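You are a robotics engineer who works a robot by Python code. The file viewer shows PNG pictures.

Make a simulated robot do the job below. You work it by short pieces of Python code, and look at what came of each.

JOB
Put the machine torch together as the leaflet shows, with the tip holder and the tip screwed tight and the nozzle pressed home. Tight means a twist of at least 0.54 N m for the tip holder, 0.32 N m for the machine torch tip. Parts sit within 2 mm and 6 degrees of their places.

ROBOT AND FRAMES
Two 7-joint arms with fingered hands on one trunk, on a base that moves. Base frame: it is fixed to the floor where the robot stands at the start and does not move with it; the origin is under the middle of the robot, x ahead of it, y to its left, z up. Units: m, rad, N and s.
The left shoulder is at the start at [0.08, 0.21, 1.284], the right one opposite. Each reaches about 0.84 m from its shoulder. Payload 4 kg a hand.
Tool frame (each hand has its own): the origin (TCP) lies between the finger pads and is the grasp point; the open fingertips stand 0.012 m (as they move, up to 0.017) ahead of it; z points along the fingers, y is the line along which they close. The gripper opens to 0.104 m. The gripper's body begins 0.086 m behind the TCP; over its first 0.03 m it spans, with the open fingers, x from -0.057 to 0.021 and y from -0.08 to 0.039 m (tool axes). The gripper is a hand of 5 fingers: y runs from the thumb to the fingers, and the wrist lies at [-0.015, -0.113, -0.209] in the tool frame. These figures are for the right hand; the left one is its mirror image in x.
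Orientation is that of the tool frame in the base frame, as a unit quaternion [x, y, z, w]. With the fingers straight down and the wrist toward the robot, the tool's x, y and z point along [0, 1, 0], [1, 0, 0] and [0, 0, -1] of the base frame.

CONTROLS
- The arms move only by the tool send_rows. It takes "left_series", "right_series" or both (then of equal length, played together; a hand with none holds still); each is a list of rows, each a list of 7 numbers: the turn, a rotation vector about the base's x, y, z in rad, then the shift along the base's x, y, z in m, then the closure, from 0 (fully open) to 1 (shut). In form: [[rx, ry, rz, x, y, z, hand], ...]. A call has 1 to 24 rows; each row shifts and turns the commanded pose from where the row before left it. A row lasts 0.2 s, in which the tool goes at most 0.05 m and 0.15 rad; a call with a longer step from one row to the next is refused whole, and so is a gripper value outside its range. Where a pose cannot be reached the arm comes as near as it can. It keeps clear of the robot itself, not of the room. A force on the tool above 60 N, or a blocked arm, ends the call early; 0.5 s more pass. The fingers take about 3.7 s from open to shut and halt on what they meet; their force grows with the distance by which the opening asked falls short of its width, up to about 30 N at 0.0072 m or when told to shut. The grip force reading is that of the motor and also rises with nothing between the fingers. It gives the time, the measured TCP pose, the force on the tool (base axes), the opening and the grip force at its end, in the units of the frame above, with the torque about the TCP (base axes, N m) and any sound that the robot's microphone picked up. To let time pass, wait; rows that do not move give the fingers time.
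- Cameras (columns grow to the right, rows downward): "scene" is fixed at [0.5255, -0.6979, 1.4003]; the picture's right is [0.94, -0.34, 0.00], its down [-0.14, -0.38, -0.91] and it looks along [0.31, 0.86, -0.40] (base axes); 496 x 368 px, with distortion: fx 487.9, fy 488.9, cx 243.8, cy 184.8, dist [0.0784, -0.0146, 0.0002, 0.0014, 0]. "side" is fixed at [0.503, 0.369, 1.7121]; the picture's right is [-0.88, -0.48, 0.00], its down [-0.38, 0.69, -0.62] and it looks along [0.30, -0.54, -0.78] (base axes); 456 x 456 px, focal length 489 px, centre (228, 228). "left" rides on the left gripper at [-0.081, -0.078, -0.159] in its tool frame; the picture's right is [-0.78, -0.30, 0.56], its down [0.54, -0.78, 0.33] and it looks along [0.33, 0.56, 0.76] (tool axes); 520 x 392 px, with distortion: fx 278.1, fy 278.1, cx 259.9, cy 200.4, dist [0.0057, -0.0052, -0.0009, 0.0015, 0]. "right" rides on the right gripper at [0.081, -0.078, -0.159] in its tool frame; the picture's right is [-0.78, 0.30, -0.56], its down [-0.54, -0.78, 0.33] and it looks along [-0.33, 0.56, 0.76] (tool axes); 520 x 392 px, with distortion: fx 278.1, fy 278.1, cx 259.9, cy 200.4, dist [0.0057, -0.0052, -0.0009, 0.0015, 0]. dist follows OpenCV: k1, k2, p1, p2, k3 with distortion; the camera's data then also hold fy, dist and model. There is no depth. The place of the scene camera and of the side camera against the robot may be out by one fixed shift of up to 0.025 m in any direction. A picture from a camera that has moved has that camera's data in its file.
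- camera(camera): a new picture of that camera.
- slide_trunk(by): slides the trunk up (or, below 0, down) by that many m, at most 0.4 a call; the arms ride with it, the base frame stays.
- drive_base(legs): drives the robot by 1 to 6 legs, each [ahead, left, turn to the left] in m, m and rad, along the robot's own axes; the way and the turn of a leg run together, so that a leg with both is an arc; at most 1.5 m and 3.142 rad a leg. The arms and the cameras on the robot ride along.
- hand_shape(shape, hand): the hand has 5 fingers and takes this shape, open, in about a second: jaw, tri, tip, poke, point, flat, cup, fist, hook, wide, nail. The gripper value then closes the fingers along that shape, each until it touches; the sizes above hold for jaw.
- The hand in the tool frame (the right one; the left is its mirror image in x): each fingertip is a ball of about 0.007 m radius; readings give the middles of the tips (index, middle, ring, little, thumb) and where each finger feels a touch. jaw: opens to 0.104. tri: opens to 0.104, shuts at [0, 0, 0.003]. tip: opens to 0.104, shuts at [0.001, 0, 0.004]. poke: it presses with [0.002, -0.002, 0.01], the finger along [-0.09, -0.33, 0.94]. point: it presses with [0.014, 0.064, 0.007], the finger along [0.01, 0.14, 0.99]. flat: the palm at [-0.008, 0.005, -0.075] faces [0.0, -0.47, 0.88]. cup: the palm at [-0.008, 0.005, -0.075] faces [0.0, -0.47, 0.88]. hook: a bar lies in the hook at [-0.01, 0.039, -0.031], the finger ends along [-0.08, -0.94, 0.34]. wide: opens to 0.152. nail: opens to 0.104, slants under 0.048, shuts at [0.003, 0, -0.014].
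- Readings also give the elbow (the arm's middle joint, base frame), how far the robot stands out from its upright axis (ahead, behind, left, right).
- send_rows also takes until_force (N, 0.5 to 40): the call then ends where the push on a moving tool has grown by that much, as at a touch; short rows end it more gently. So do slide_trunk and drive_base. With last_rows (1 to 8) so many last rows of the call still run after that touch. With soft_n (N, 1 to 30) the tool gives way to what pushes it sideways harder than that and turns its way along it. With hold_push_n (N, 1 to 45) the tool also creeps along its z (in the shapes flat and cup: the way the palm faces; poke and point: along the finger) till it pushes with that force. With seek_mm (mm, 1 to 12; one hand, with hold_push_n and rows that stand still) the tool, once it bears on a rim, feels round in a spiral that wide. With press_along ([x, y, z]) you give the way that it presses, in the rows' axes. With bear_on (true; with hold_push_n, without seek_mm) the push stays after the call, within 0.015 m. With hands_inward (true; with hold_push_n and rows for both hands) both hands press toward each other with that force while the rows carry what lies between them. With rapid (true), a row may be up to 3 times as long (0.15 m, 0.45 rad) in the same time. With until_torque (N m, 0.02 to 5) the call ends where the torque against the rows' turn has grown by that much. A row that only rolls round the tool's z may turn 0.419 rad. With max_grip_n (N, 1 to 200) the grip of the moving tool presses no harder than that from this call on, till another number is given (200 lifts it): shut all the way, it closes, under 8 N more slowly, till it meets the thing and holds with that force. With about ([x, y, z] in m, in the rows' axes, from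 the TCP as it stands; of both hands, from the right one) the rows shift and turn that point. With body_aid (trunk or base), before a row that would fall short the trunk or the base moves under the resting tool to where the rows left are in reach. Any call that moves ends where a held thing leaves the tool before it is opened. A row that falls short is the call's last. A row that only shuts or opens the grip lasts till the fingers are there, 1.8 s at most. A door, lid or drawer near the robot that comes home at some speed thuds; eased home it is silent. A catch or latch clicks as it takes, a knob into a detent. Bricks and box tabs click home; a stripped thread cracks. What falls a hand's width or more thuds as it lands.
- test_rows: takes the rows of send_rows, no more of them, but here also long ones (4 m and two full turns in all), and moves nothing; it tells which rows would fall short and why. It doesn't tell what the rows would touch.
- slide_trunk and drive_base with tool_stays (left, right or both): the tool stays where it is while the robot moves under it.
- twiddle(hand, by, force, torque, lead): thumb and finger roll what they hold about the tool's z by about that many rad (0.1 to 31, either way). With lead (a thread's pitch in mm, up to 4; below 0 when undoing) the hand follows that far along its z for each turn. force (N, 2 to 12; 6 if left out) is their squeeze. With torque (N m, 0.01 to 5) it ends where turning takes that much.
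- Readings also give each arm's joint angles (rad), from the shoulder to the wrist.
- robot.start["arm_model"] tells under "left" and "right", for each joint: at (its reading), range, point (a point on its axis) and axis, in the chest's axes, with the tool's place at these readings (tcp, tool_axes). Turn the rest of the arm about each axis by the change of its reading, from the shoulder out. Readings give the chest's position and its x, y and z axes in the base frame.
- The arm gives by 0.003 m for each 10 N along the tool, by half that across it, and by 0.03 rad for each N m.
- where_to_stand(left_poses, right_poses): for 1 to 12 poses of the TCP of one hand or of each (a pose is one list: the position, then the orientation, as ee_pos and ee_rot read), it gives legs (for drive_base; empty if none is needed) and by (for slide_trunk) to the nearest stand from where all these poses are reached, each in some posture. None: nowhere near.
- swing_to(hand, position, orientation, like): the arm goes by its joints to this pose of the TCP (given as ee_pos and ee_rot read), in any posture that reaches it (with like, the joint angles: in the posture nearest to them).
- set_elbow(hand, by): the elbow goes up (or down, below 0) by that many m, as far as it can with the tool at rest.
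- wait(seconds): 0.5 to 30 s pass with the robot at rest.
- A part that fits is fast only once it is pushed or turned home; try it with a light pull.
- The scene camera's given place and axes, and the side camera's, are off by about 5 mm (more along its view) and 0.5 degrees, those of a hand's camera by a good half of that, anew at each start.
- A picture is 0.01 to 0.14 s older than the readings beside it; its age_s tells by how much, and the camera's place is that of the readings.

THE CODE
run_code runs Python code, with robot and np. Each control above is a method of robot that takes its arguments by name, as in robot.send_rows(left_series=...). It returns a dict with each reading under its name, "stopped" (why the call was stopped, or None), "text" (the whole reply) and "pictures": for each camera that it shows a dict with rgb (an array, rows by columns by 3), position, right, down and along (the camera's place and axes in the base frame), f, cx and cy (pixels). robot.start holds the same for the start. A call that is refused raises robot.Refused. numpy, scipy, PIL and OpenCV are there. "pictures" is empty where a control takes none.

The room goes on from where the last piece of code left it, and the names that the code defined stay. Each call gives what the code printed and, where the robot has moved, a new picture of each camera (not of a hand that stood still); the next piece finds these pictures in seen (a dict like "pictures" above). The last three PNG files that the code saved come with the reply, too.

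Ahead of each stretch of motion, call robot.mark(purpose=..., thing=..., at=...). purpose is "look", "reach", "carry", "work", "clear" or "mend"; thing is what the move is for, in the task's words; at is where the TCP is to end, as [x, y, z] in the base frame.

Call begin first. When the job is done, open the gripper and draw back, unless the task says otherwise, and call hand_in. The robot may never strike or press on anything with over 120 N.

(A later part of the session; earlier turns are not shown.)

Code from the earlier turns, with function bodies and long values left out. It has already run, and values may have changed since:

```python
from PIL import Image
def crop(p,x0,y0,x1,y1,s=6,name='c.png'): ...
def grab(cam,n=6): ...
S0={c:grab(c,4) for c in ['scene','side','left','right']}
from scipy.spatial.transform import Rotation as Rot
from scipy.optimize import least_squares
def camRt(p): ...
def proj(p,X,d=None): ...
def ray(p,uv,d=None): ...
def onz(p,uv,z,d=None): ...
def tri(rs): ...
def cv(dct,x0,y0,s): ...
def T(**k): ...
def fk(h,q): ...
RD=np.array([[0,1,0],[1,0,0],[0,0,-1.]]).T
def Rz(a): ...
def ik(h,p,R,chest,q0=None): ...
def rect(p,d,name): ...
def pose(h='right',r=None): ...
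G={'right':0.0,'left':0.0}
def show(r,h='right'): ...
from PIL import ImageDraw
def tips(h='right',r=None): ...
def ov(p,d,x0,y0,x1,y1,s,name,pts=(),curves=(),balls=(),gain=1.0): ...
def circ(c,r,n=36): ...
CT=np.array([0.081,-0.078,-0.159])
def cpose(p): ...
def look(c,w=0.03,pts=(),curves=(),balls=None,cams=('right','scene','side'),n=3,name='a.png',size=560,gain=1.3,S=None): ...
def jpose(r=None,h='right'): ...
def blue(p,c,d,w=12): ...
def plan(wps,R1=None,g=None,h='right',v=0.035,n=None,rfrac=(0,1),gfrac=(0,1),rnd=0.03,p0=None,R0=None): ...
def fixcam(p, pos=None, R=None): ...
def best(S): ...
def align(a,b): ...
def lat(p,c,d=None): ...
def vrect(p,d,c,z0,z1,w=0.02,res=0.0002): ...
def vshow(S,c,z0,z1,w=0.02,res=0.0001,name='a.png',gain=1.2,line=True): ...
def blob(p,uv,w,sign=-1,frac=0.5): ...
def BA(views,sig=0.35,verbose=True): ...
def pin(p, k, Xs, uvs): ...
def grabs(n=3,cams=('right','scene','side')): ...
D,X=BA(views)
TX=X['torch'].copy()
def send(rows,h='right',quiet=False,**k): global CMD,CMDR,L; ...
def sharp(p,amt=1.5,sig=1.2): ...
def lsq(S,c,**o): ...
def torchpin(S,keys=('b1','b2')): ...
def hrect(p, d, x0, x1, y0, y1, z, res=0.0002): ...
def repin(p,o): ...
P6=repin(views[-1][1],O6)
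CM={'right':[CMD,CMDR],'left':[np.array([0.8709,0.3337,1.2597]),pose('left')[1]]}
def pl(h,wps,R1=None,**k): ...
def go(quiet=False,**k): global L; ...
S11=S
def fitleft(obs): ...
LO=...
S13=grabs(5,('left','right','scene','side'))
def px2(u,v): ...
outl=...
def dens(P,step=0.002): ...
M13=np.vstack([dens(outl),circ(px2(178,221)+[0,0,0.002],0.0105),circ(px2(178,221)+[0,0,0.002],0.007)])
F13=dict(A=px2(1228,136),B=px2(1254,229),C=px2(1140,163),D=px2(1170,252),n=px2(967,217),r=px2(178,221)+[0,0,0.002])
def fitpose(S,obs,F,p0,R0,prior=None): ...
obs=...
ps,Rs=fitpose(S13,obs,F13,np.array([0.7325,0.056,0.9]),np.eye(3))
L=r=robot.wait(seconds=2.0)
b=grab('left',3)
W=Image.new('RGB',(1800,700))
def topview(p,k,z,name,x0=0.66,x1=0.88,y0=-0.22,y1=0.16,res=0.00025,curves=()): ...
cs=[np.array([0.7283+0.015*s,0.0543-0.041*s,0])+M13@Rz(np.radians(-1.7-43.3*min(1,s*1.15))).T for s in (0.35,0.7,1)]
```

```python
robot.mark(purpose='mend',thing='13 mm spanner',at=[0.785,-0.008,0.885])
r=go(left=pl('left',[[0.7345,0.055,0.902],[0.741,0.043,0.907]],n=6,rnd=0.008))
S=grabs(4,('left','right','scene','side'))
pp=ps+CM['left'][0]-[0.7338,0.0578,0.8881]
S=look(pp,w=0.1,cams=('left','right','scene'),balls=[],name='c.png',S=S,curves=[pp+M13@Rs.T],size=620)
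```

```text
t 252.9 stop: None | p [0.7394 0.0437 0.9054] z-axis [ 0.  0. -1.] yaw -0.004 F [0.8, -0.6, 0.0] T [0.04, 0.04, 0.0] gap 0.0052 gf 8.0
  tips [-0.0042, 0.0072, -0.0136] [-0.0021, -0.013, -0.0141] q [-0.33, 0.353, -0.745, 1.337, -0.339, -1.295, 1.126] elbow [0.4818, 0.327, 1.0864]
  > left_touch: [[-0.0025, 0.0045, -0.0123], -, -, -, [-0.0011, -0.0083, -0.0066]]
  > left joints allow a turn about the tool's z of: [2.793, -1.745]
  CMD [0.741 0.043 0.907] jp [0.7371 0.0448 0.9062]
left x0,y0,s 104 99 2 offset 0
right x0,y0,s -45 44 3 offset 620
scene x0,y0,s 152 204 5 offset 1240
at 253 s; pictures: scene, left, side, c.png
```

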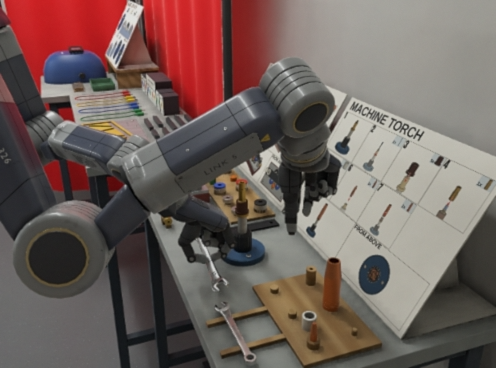

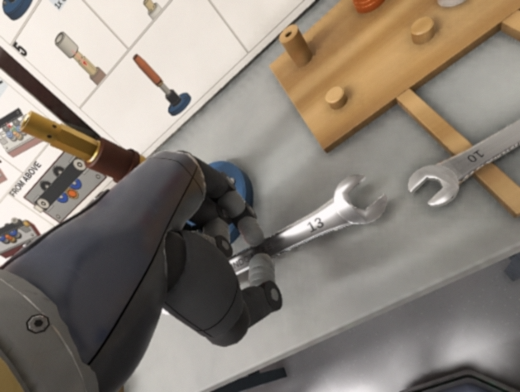

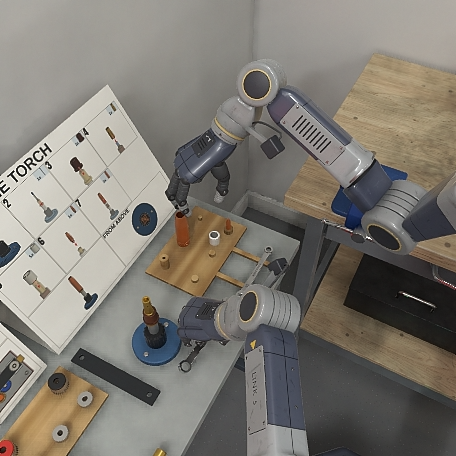

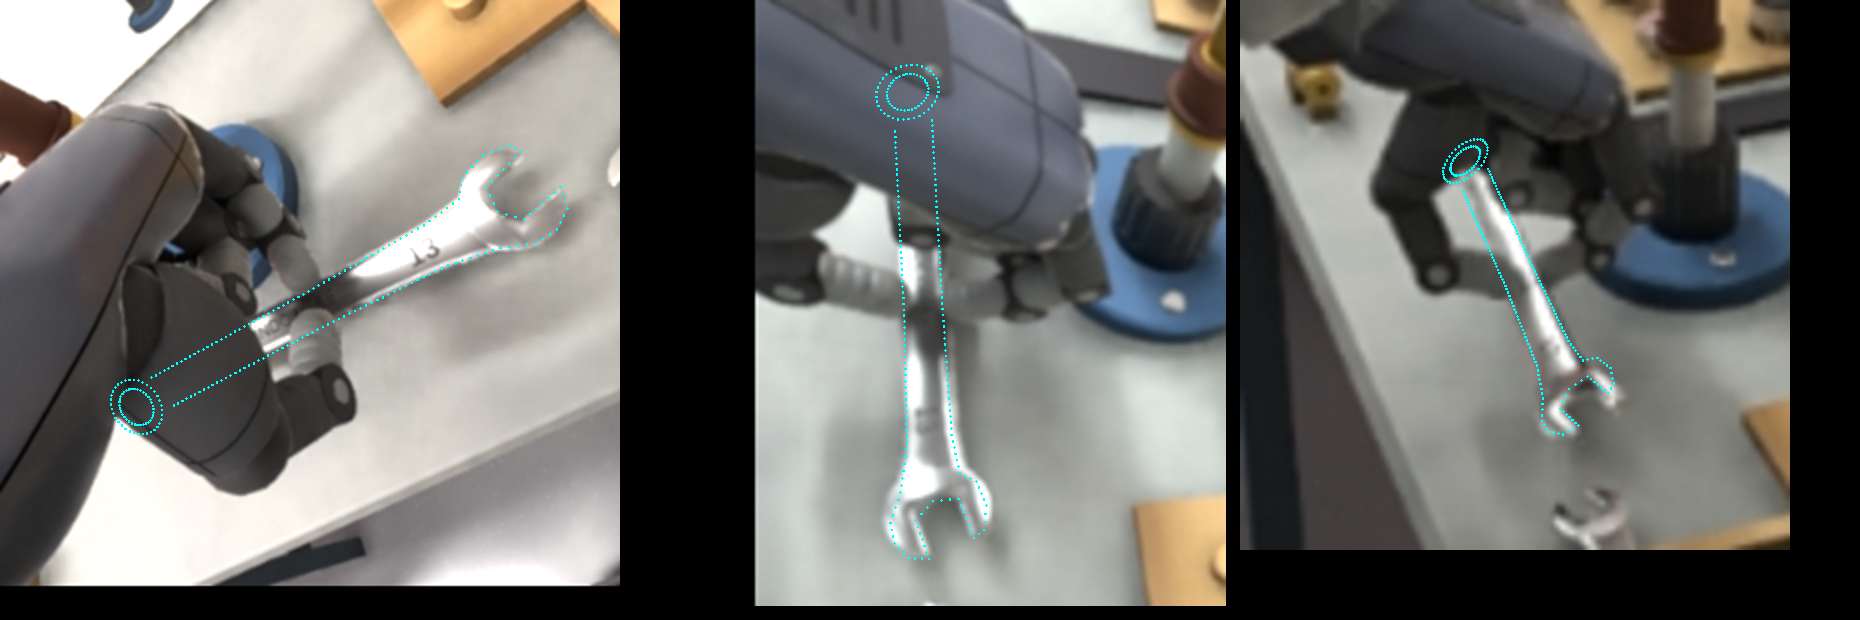

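```python
R1=Rz(np.radians(-8.3))@RD
r=go(left=pl('left',[[0.758,0.008,0.910],[0.7875,-0.0093,0.910],[0.7875,-0.0093,0.898]],R1,n=10,rnd=0.01,rfrac=(0.3,0.9)))
r=go(left=[[0,0,0,0,0,-0.002,1]]*6,until_force=3)
S=grabs(3,('left','right','scene','side'))
pp=np.array([0.7816,-0.012,0.894])
S=look(pp,w=0.1,cams=('left','right','scene'),balls=[],name='c.png',S=S,curves=[pp+M13@Rz(np.radians(-10)).T],size=620)
```

```text
t 255.1 stop: None | p [ 0.7868 -0.0101  0.8964] z-axis [ 0.0043  0.0011 -1.    ] yaw -0.143 F [0.6, 0.3, -1.2] T [0.02, -0.01, 0.03] gap 0.0055 gf 7.9
  tips [-0.0044, 0.0095, -0.0131] [-0.0032, -0.0134, -0.0146] q [-0.442, 0.565, -0.726, 1.037, -0.197, -1.119, 1.068] elbow [0.5313, 0.2923, 1.1137]
  > left_touch: [[-0.0038, 0.0044, -0.0117], -, -, -, [-0.0013, -0.0077, -0.0068]]
  > left joints allow a turn about the tool's z of: [1.92, -1.047]
  CMD [ 0.7875 -0.0093  0.898 ] jp [ 0.7826 -0.0097  0.8966]
t 256.6 stop: None | p [ 0.7861 -0.0092  0.887 ] z-axis [ 0.0056 -0.0004 -1.    ] yaw -0.143 F [0.3, -0.2, 0.9] T [-0.01, 0.01, -0.03] gap 0.0064 gf 8.2
  tips [-0.0046, 0.0108, -0.0114] [-0.0015, -0.0126, -0.0162] q [-0.447, 0.562, -0.728, 1.007, -0.206, -1.091, 1.084] elbow [0.5276, 0.2881, 1.1126]
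  > left_touch: [[-0.0018, 0.007, -0.0085], -, -, -, [0.0016, -0.0056, -0.008]]
  > left joints allow a turn about the tool's z of: [1.92, -1.047]
  CMD [ 0.7875 -0.0093  0.886 ] jp [ 0.7826 -0.0089  0.8871]
left x0,y0,s 110 104 2 offset 0
right x0,y0,s 21 110 3 offset 620
scene x0,y0,s 185 224 5 offset 1240
at 257 s; pictures: scene, left, side, c.png
```

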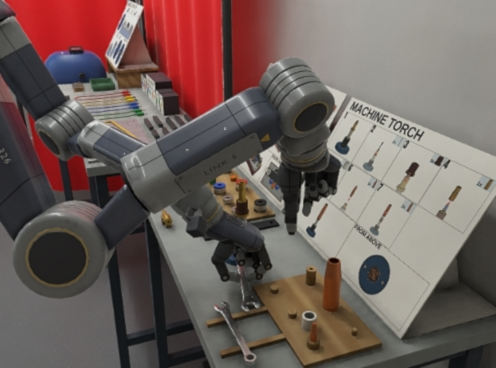

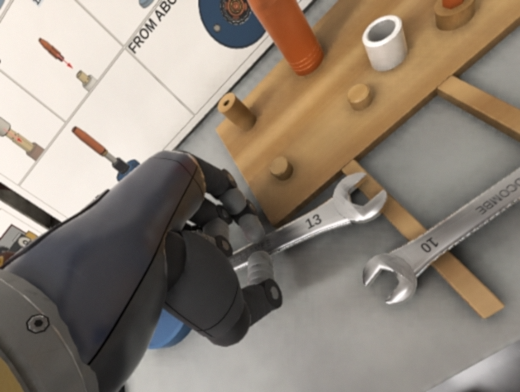

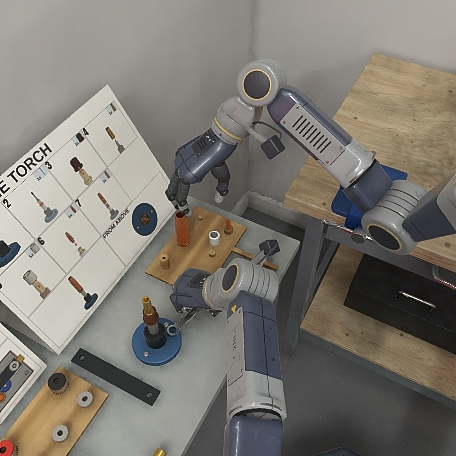

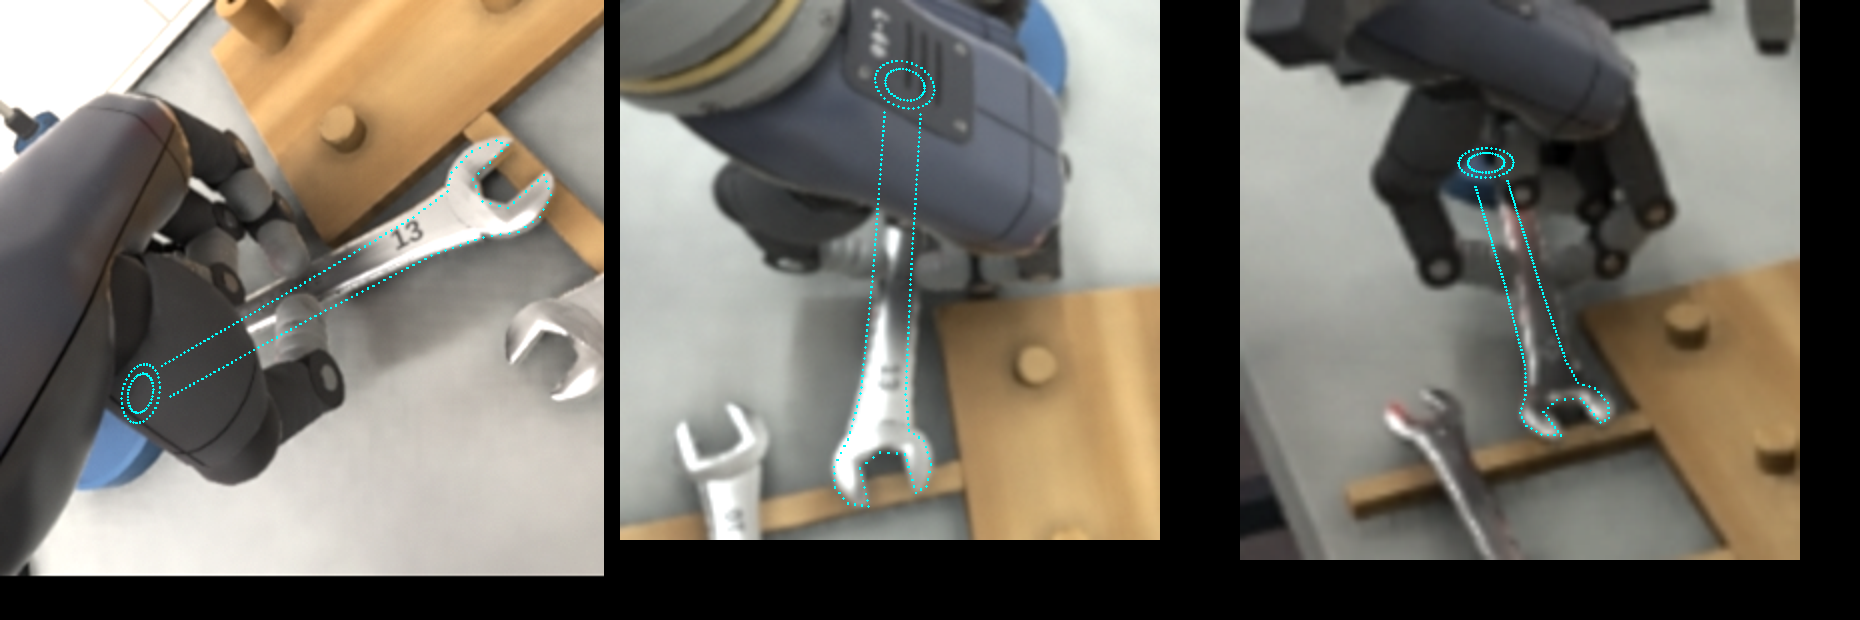

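```python
r=go(left=[[0,0,0,0,0,0,0.74]],quiet=True)
r=go(left=pl('left',[[0.784,-0.0095,0.925]],g=0.6,n=5))
L=r=robot.hand_shape(shape='tri',hand='left'); G['left']=0; show(r,'left')
S14=S=grabs(5,('left','right','scene','side'))
S=look(pp,w=0.1,cams=('left','right','scene'),balls=[],name='c.png',S=S,curves=[pp+M13@Rz(np.radians(-10)).T],size=620)
ov(S['left'],D['left'],240,40,440,260,6,'a.png',X.values())
W=Image.new('RGB',(1400,700)); W.paste(ov(S['right'],D['right'],80,220,150,290,10,None,X.values()),(0,0)); W.paste(ov(S['side'],D['side'],155,312,190,347,20,None,[X['b1']]),(700,0)); W.save('b.png')
```

```text
t 259.5 stop: None | p [ 0.784  -0.0079  0.9246] z-axis [ 0.0056 -0.0004 -1.    ] yaw -0.143 F [-0.1, 0.4, 0.5] T [0.01, -0.03, 0.01] gap 0.0424 gf 0.1
  tips [-0.0022, 0.0274, -0.0141] [-0.0022, -0.0291, -0.0155] q [-0.428, 0.564, -0.714, 1.136, -0.188, -1.206, 1.025] elbow [0.5316, 0.2864, 1.1105]
  > left joints allow a turn about the tool's z of: [2.094, -1.222]
  CMD [ 0.784  -0.0095  0.925 ] jp [ 0.78   -0.0085  0.9253]
t 260.4 stop: None | p [ 0.7839 -0.0079  0.9245] z-axis [ 0.0043  0.0011 -1.    ] yaw -0.143 F [0.2, 0.2, -0.2] T [0.01, 0.03, -0.03] gap 0.095 gf 0.2
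  tips [-0.0083, 0.0579, 0.0027] [-0.0014, -0.0581, 0.0022] q [-0.428, 0.564, -0.714, 1.136, -0.188, -1.206, 1.025] elbow [0.5316, 0.2864, 1.1105]
left x0,y0,s 156 129 2 offset 0
right x0,y0,s 21 110 3 offset 620
scene x0,y0,s 185 224 5 offset 1240
at 261 s; pictures: scene, left, side, c.png, a.png, b.png
```

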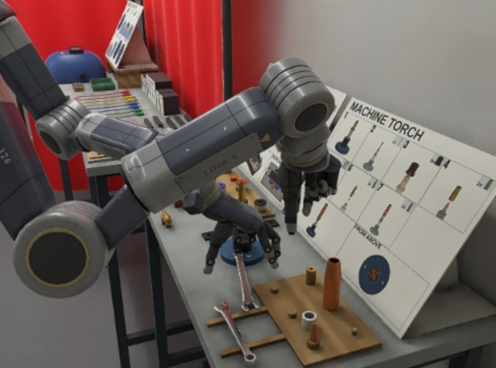

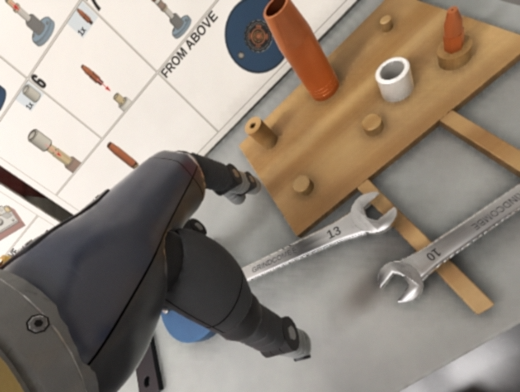

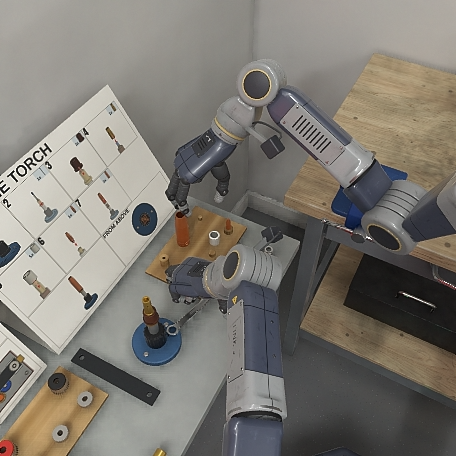

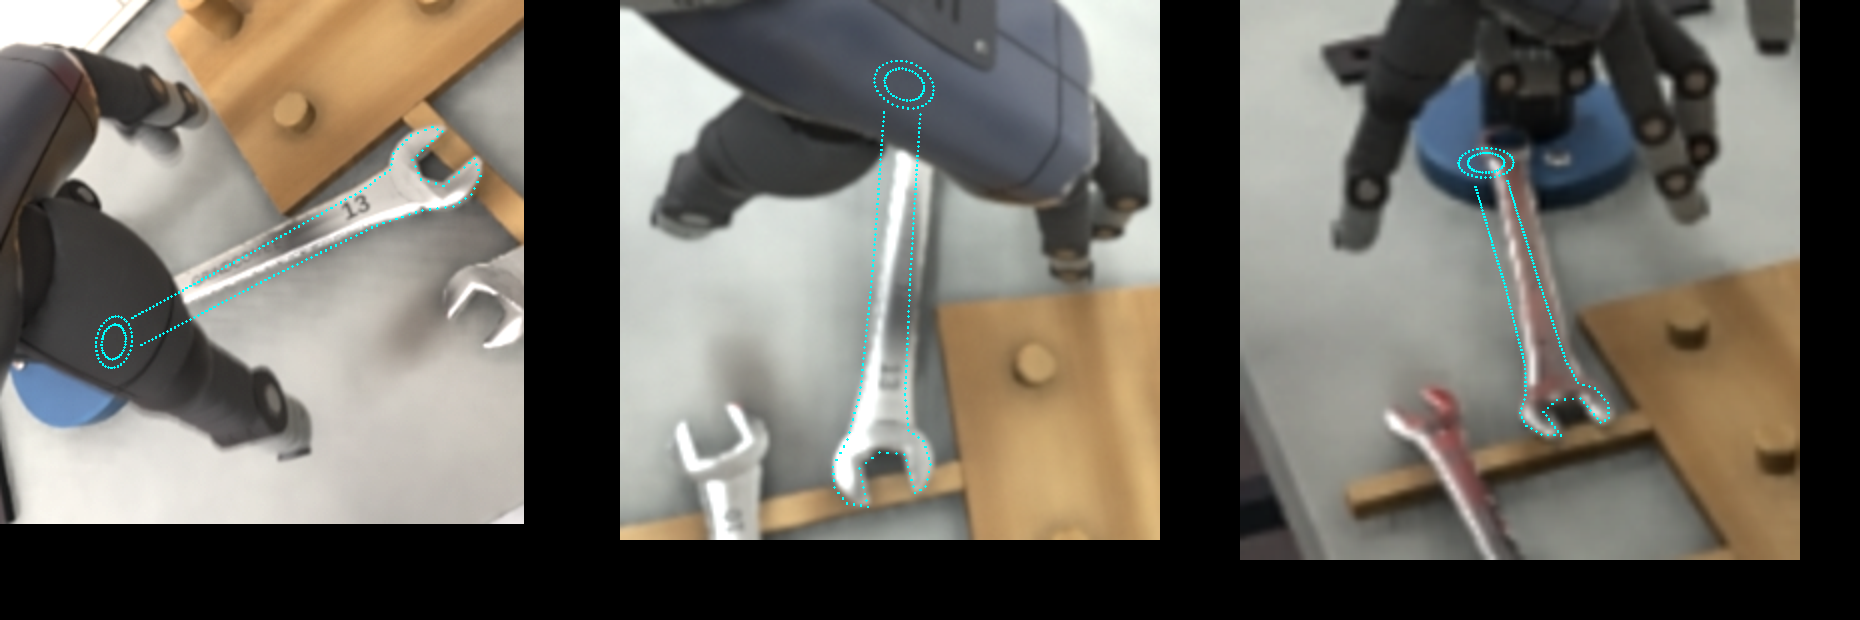

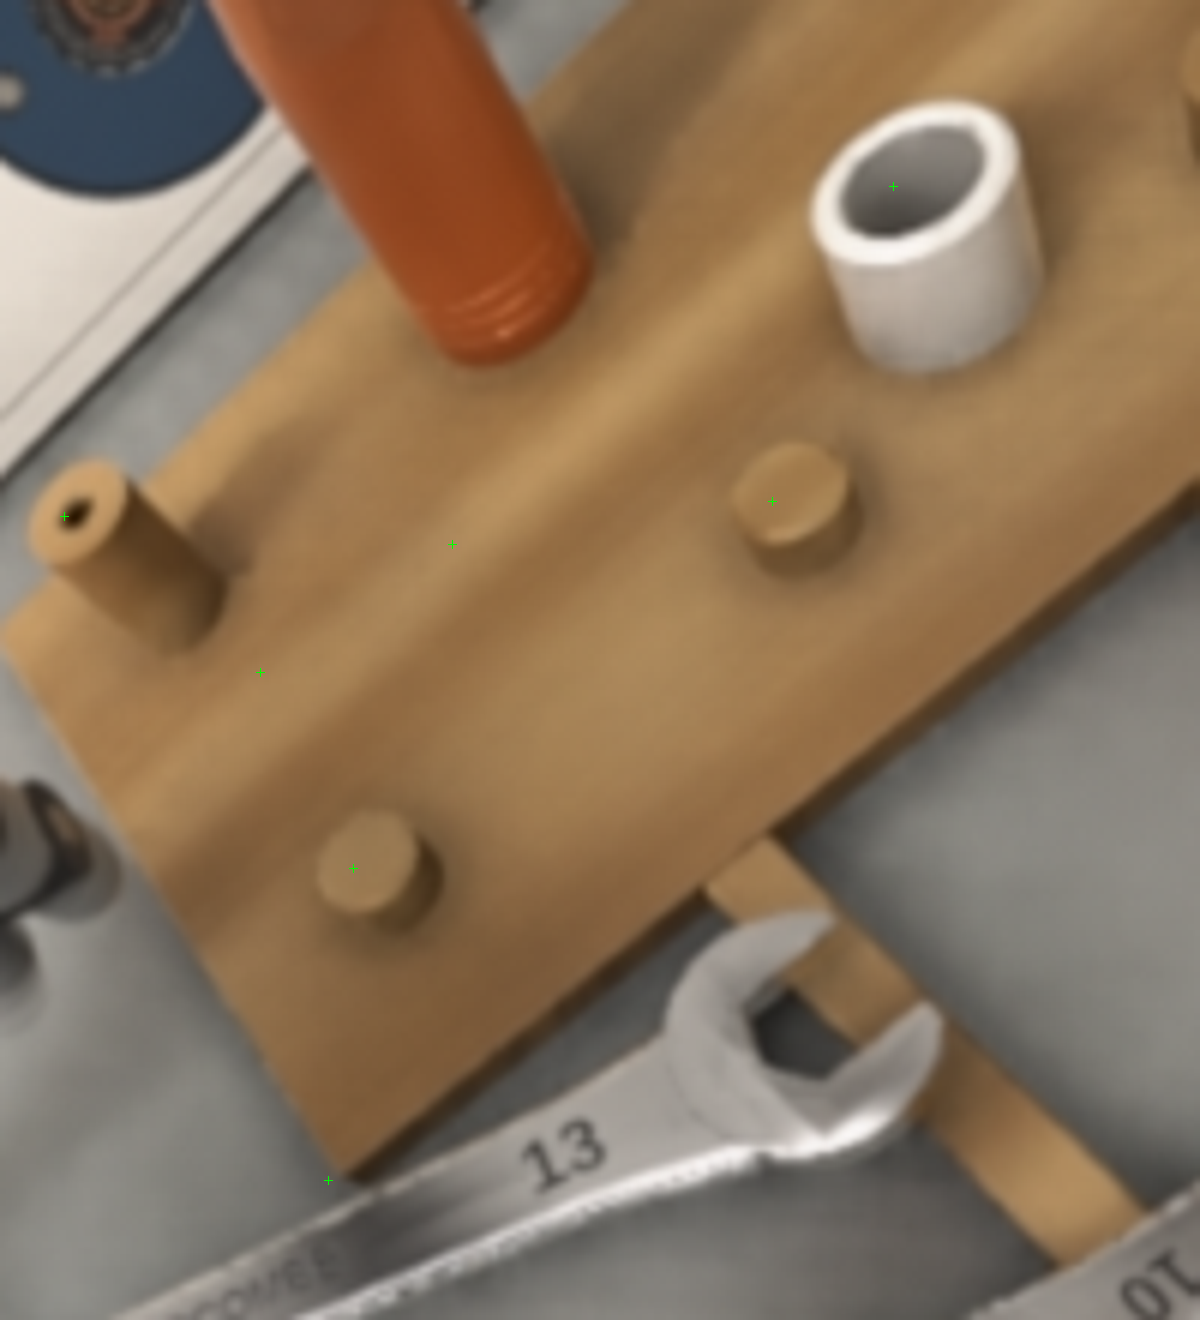

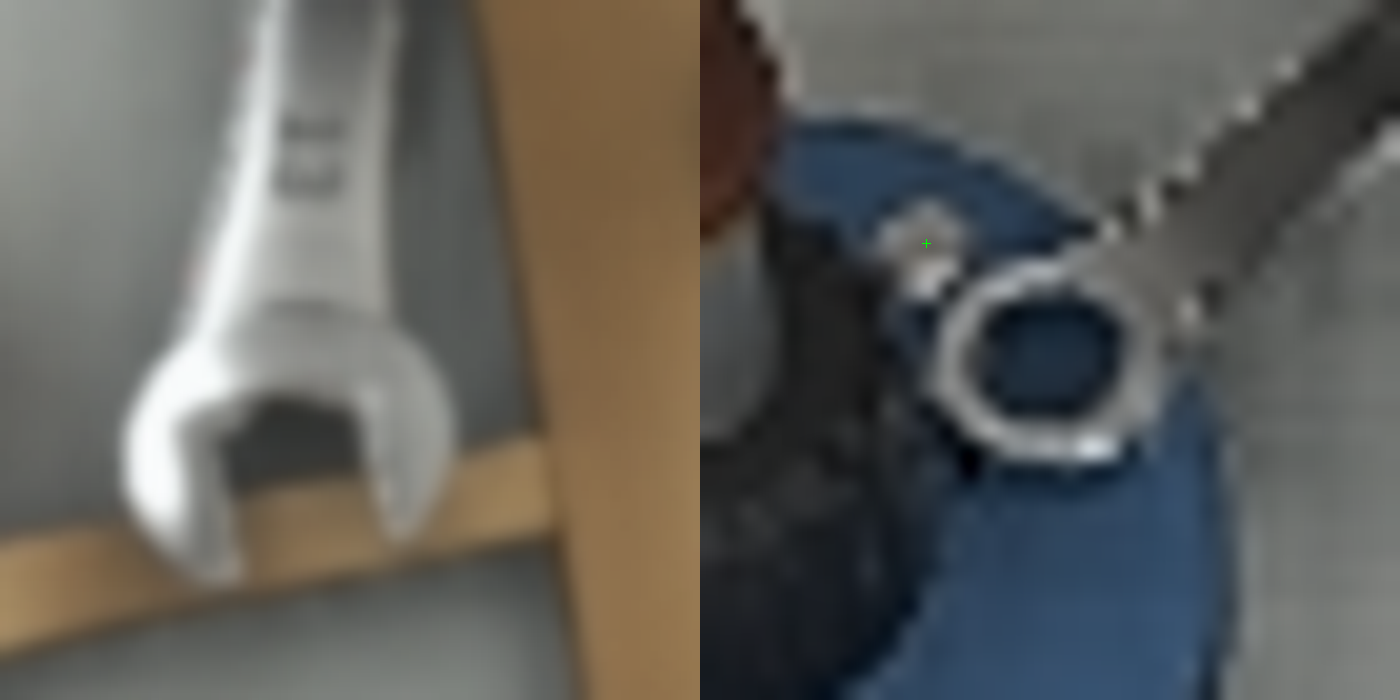

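```python
O14=cv(dict(lhold=(77,512),p1=(368,863),p2=(791,493),dif=(914,181),c1=(343,1176)),240,40,6)
Mx=np.diag([-1,1,1.]); CTL=Mx@CT
def bestp(h,p):
    a,Ra=pose(h); Rc,cc=camRt(p); b=cc-Ra@(CT if h=='right' else CTL); c=jpose(h=h)[0]+([0.0027,-0.001,-0.0018] if h=='right' else [0.0038,-0.0003,-0.0004])
    print(h,'read',a,'cam',b,'joints',c); return (a+b+c)/3
def fixc(h,p):
    q=dict(p); b=bestp(h,p); q['position']=b+pose(h)[1]@(CT if h=='right' else CTL); q['tcp']=b; return q
S14['left']=fixc('left',S14['left']); S14['right']=fixc('right',S14['right'])
LO.append((S14['left'],[X[k] for k in O14],list(O14.values()),0.4)); D['left']=fitleft(LO)
S14['left']=pin(S14['left'],'left',[X[k] for k in O14],list(O14.values()))
obs=dict(left=cv(dict(A=(832,918),B=(925,1000),C=(745,993),D=(825,1083),n=(566,1158)),240,40,6),right=cv(dict(A=(398,525),B=(235,570),n=(311,158)),80,220,10),side=cv(dict(r=(345,358)),155,312,20),scene=cv(dict(r=(1502-1240,138),A=(1604-1240,417),B=(1560-1240,432)),185,224,5))
ps,Rs=fitpose(S14,obs,F13,pp,Rz(np.radians(-10)))
S=look(pp,w=0.1,cams=('left','right','scene'),balls=[],name='c.png',S=S14,curves=[ps+M13@Rs.T],size=620)
ov(sharp(S14['left'],1),D['left'],235,180,405,300,9,'a.png',curves=[ps+M13@Rs.T,ps+(M13-[0,0,0.005])@Rs.T])
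```

```text
left read [ 0.7839 -0.0079  0.9245] cam [ 0.783  -0.0088  0.9245] joints [ 0.7839 -0.0088  0.9249]
right read [ 0.8361 -0.1107  1.06  ] cam [ 0.8347 -0.1102  1.0605] joints [ 0.8345 -0.1108  1.0591]
[-0.0039  0.003  -0.0017  0.0015 -0.0009 -0.0001] 2.9455859293349818
pin shift [-0.0002  0.0007  0.0003]
pose [ 0.7855 -0.0116  0.8988] euler deg (z,x,y) [-12.2397   2.8805  -1.8779] res 1.17
left x0,y0,s 159 129 2 offset 0
right x0,y0,s 21 109 3 offset 620
scene x0,y0,s 185 224 5 offset 1240
at 261 s; pictures: c.png, a.png
```

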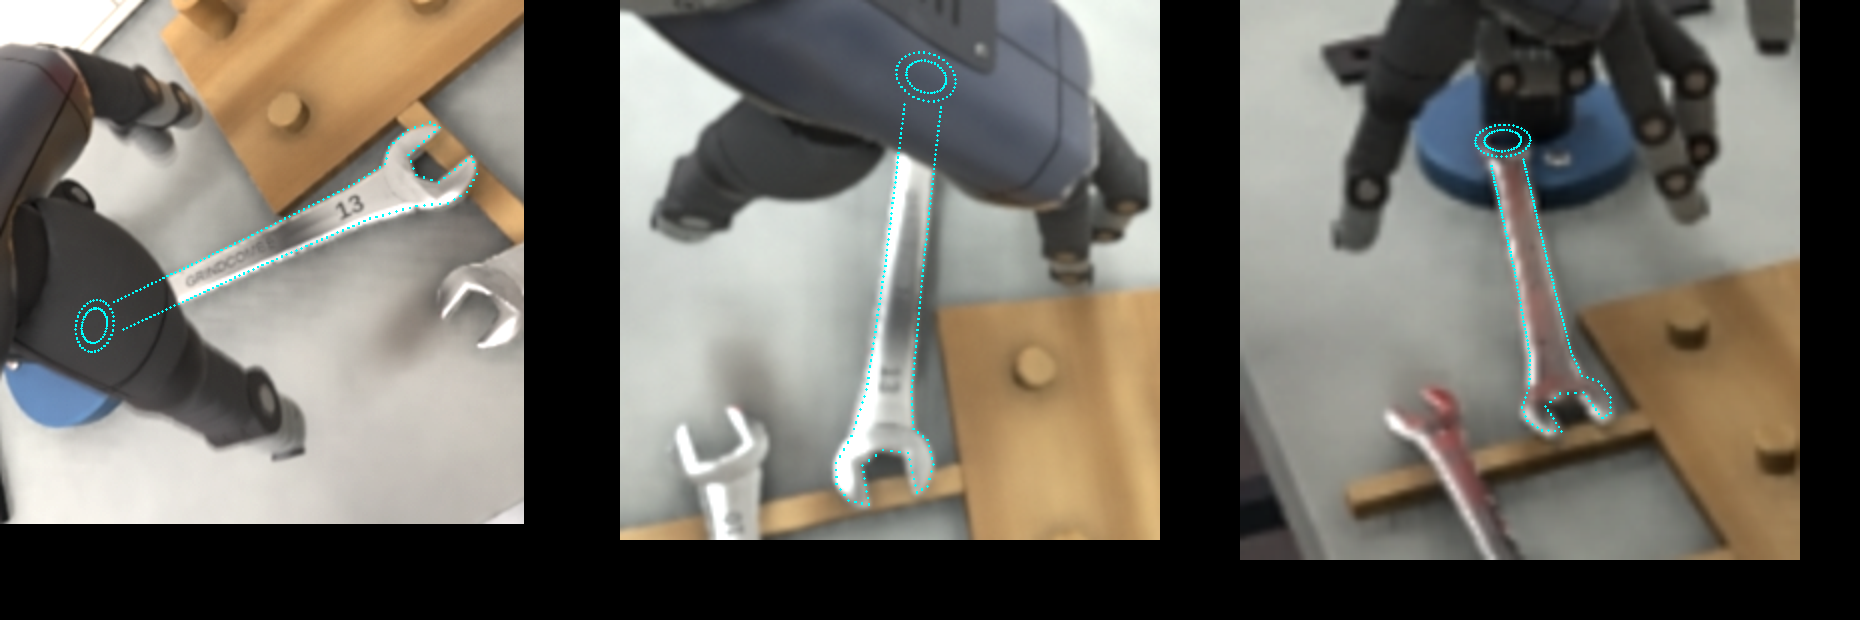

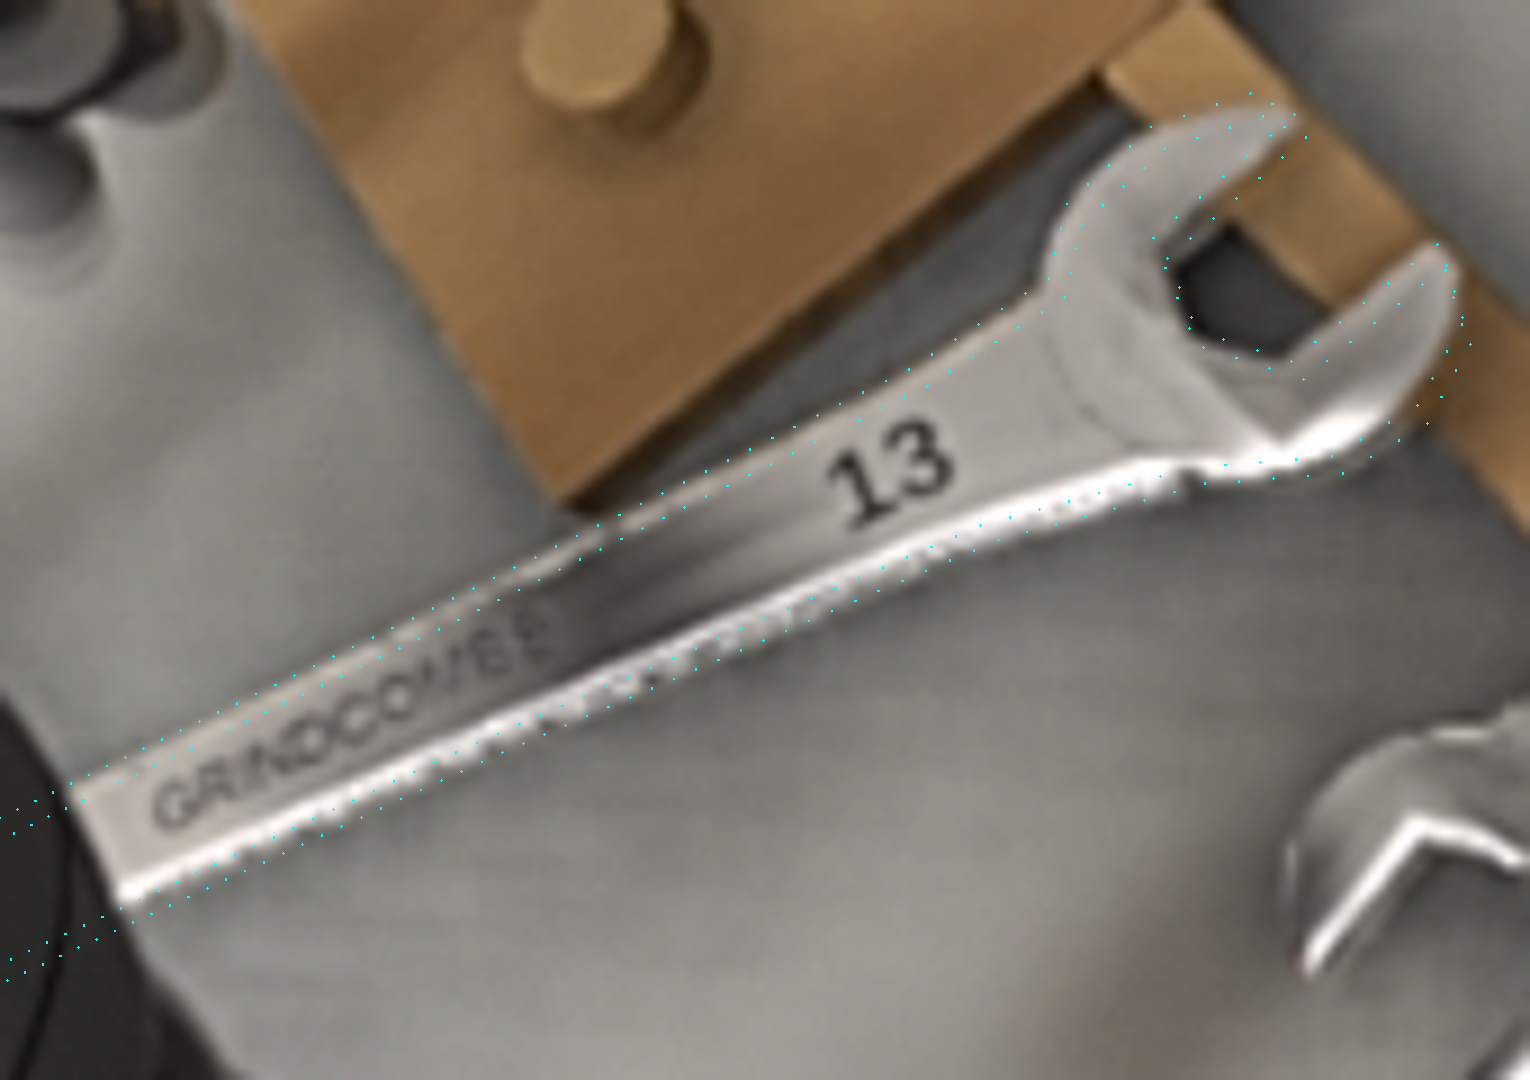

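```python
for k in ['A','B','n','r']:
    rs=[ray(S14[c],obs[c][k],D[c]) for c in obs if k in obs[c]]; x=tri(rs); print(k,x,ps+Rs@F13[k],[round(float(np.linalg.norm(np.cross(x-c,v))),4) for c,v in rs])
ims=[]
for z in (0.896,):
  for c in ('left','right','scene','side'):
    ims.append(np.array(topview(sharp(S14[c],1),c,z,None,0.75,0.815,-0.11,0.09,0.000167)))
Image.fromarray(np.vstack(ims)).save('a.png')
ims=[np.array(topview(sharp(p,1),c,0.8925,None,0.705,0.76,-0.205,-0.045,0.000125)) for p,c in [(S14['left'],'left'),(S11['left'],'left'),(P6,'right'),(S14['right'],'right')]]
Image.fromarray(np.vstack(ims)).save('b.png')
print([p['position'] for p in (S14['left'],S11['left'],P6,S14['right'])])
```

```text
A [ 0.7805 -0.0921  0.8951] [ 0.7803 -0.0925  0.8951] [0.0003, 0.0004, 0.0005]
B [ 0.7657 -0.0932  0.8945] [ 0.7659 -0.0933  0.8945] [0.0006, 0.0003, 0.0004]
n [ 0.7768 -0.0521  0.8949] [ 0.7767 -0.0517  0.8967] [0.0004, 0.0004]
r [0.8015 0.0651 0.9051] [0.8011 0.0639 0.9046] [0.0003, 0.0003]
[array([ 0.694 , -0.077 ,  1.0834]), array([ 0.6522, -0.0231,  1.0849]), array([ 0.7717, -0.1813,  1.0881]), array([ 0.7244, -0.122 ,  1.2197])]
at 261 s; pictures: a.png, b.png
```

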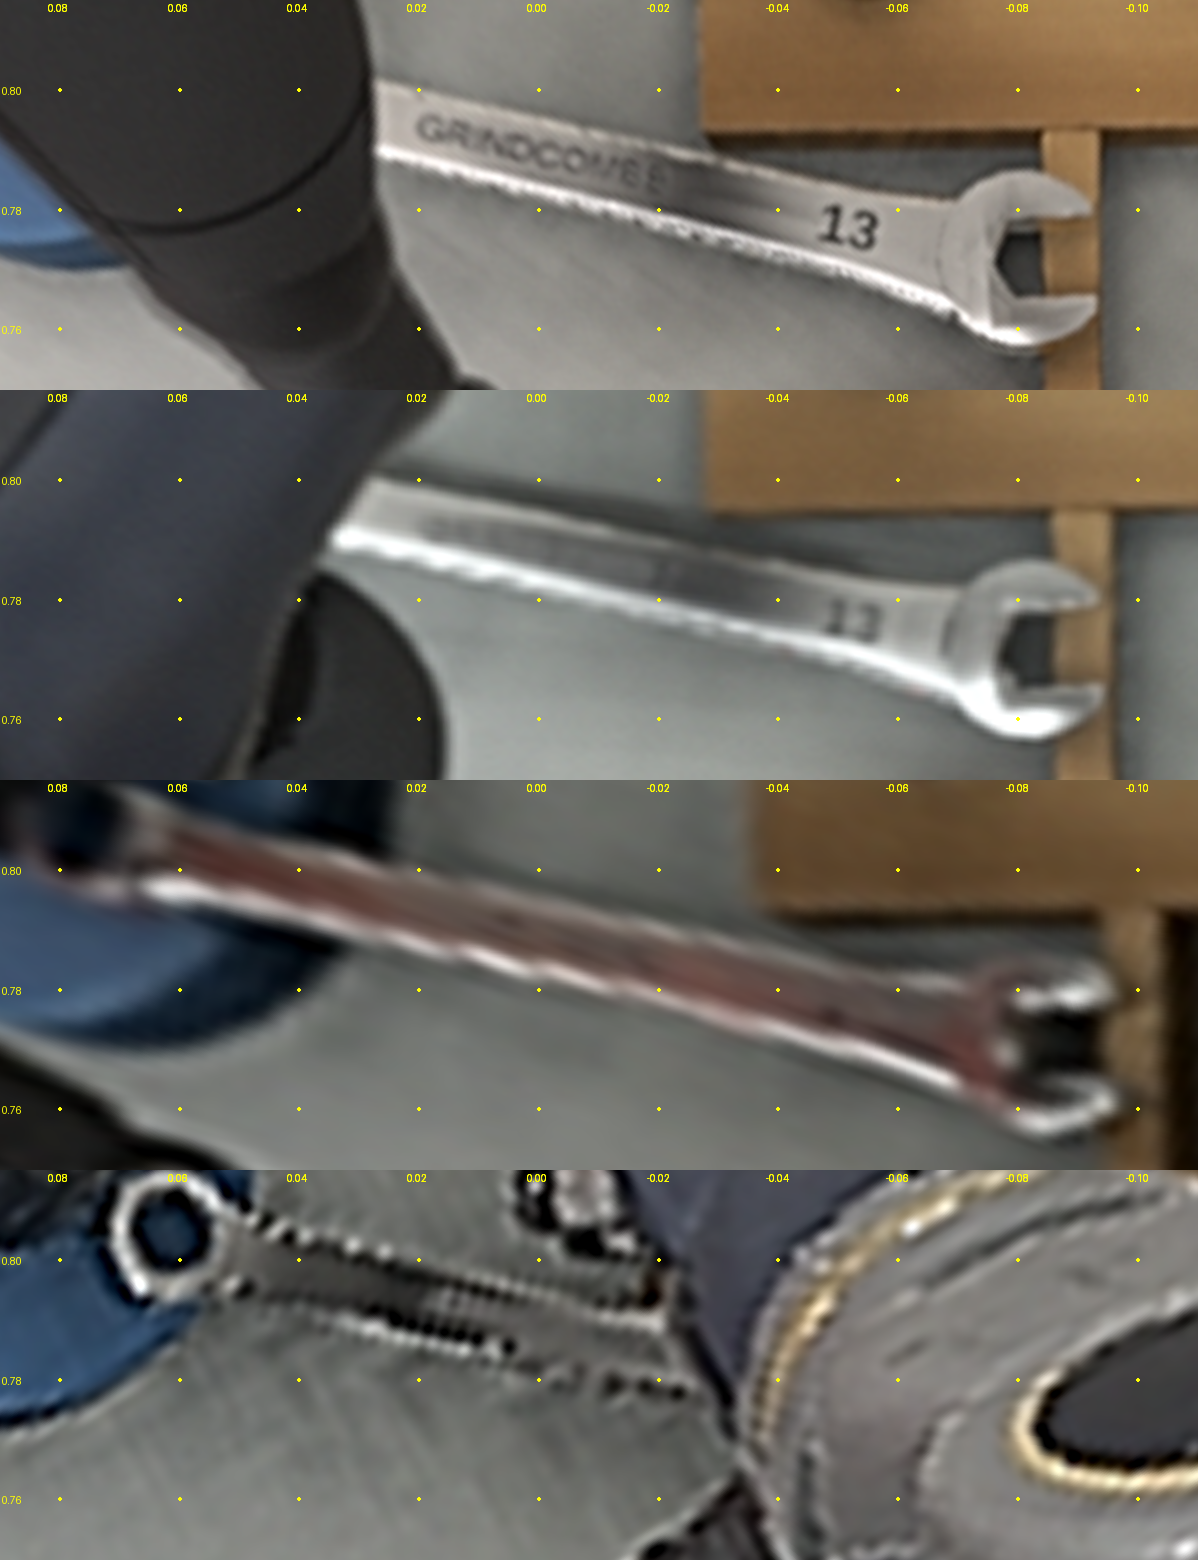

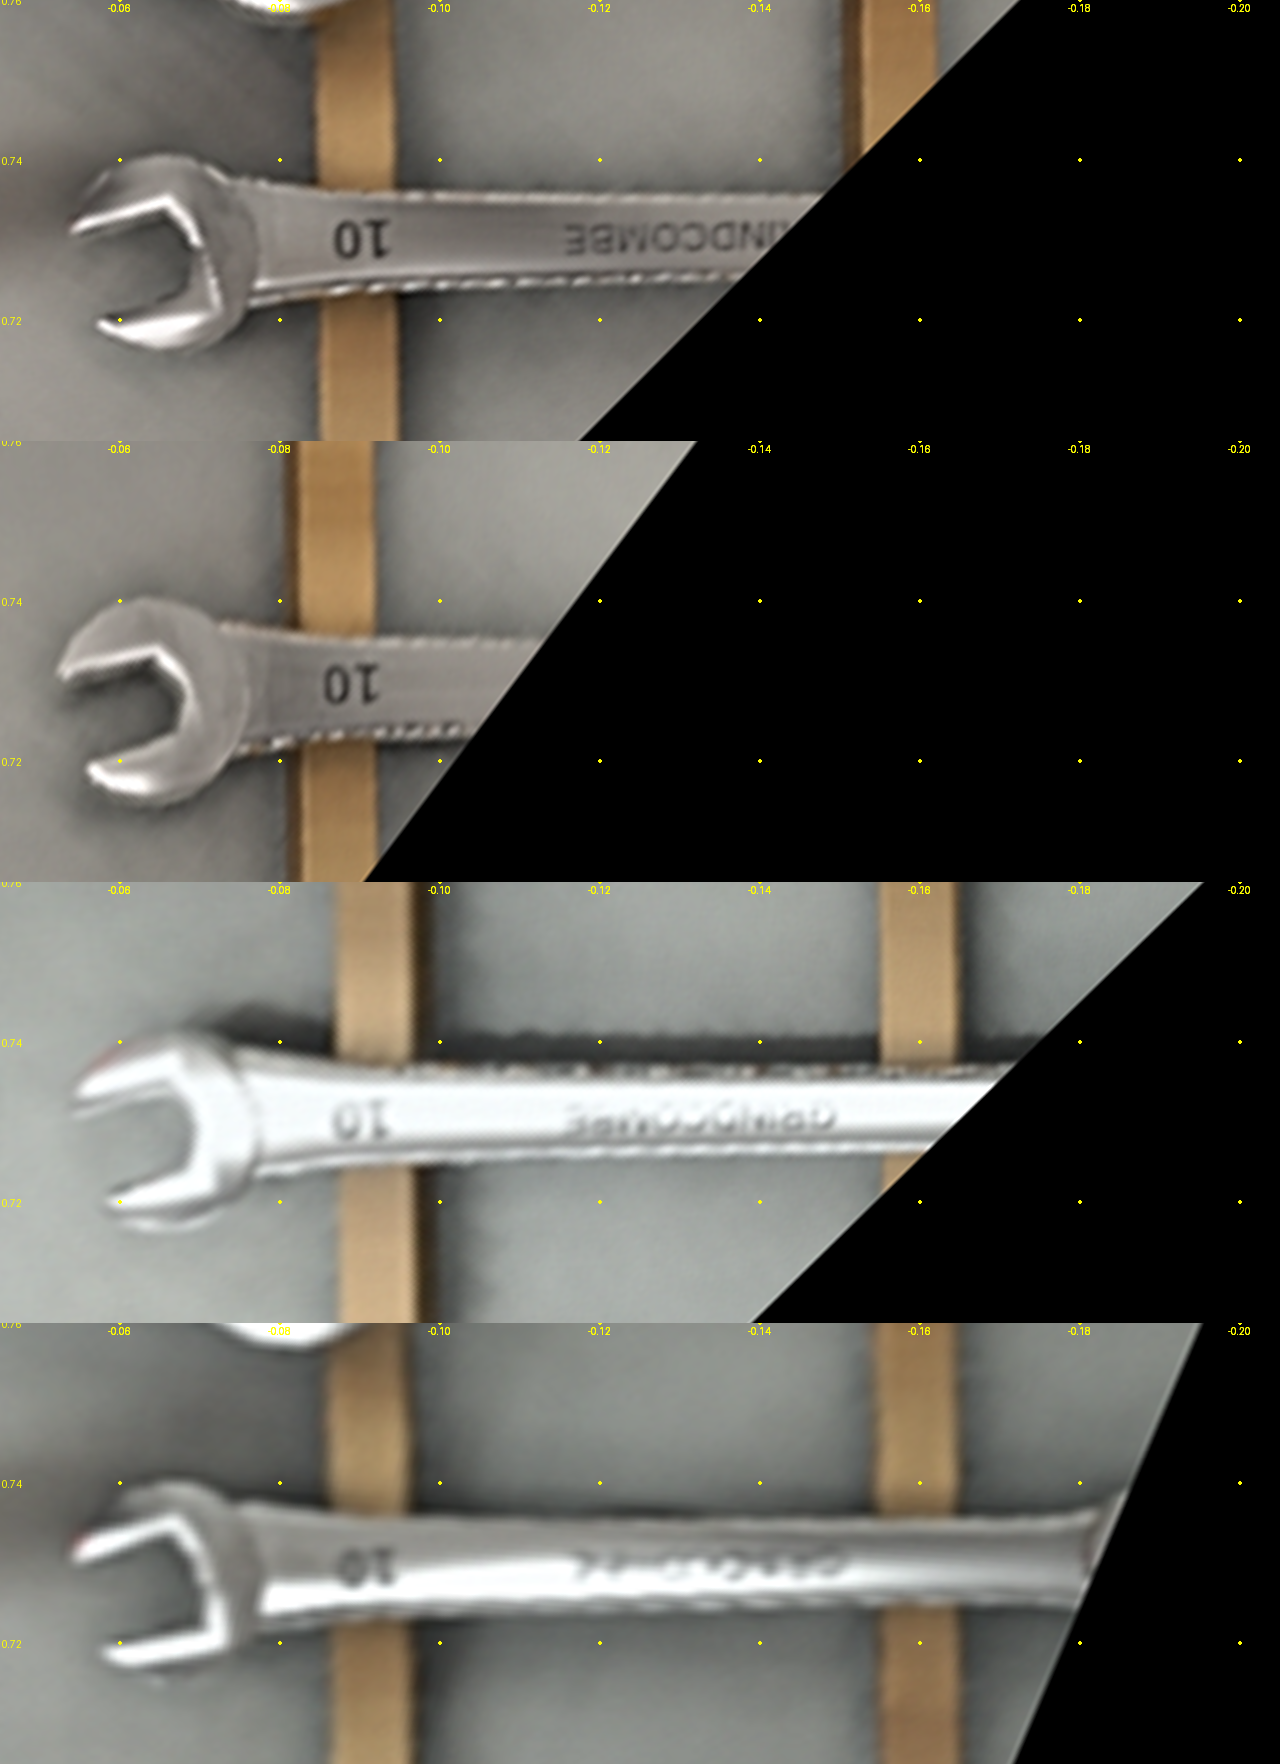

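```python
Rsp=Rot.from_euler('ZXY',[-12.3,2.6,0],degrees=True).as_matrix()
R1=Rsp@Rot.from_euler('y',-2.5,degrees=True).as_matrix()@RD
gp=np.array([0.7855,-0.0116,0.8952])+Rsp@[0,0.004,0]
tgt=gp-R1@[0,-0.0005,0.0034]; print(tgt)
robot.mark(purpose='reach',thing='13 mm spanner',at=tgt.tolist())
cmd=tgt+[0.0005,-0.0005,0.0003]
rows=pl('left',[cmd+[0,0,0.018]],R1,g=0.7,n=12)
r=go(left=rows+[[0,0,0,0,0,-0.0036,0.75]]*5,max_grip_n=14); print(r['left_fingertips'])
b=bestp('left',grab('left',1)); print(b-tgt)
f=np.array(r['left_fingertips'])[[0,1,4]]; print((b+f@pose('left')[1].T-gp)@Rsp)
S=look(gp,w=0.04,cams=('left','right','scene'),balls=[],name='c.png',pts=[gp],size=600)
```

```text
[ 0.7867 -0.0079  0.8988]
t 264.6 stop: None | p [ 0.7872 -0.0079  0.8975] z-axis [ 0.0476  0.0334 -0.9983] yaw -0.211 F [0.4, 1.8, -0.4] T [-0.03, -0.04, 0.03] gap 0.0263 gf 0.1
  tips [-0.0072, 0.0188, 0.0039] [-0.0002, -0.0217, 0.0034] q [-0.431, 0.548, -0.742, 1.061, -0.237, -1.103, 1.014] elbow [0.5285, 0.29, 1.1087]
  > left_touch: [[-0.0135, 0.0209, 0.011], -, -, -, -]
  > left joints allow a turn about the tool's z of: [1.92, -1.047]
  CMD [ 0.7872 -0.0084  0.8991] jp [ 0.7834 -0.0076  0.8995]
[[-0.0072, 0.0188, 0.0039], [0.0088, 0.0193, 0.0046], [0.0253, -0.0069, -0.0553], [0.0378, -0.0079, -0.0612], [-0.0002, -0.0217, 0.0034]]
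left read [ 0.7872 -0.0079  0.8975] cam [ 0.7861 -0.0067  0.8977] joints [ 0.7872 -0.0079  0.8991]
[ 0.0002  0.0004 -0.0007]
[[ 0.0194 -0.0067 -0.0004]
 [ 0.0198  0.0093 -0.0012]
 [-0.0211  0.0001 -0.0016]]
left x0,y0,s 207 195 5 offset 0
right x0,y0,s 80 159 8 offset 600
scene x0,y0,s 221 256 13 offset 1200
at 265 s; pictures: scene, left, side, c.png
```

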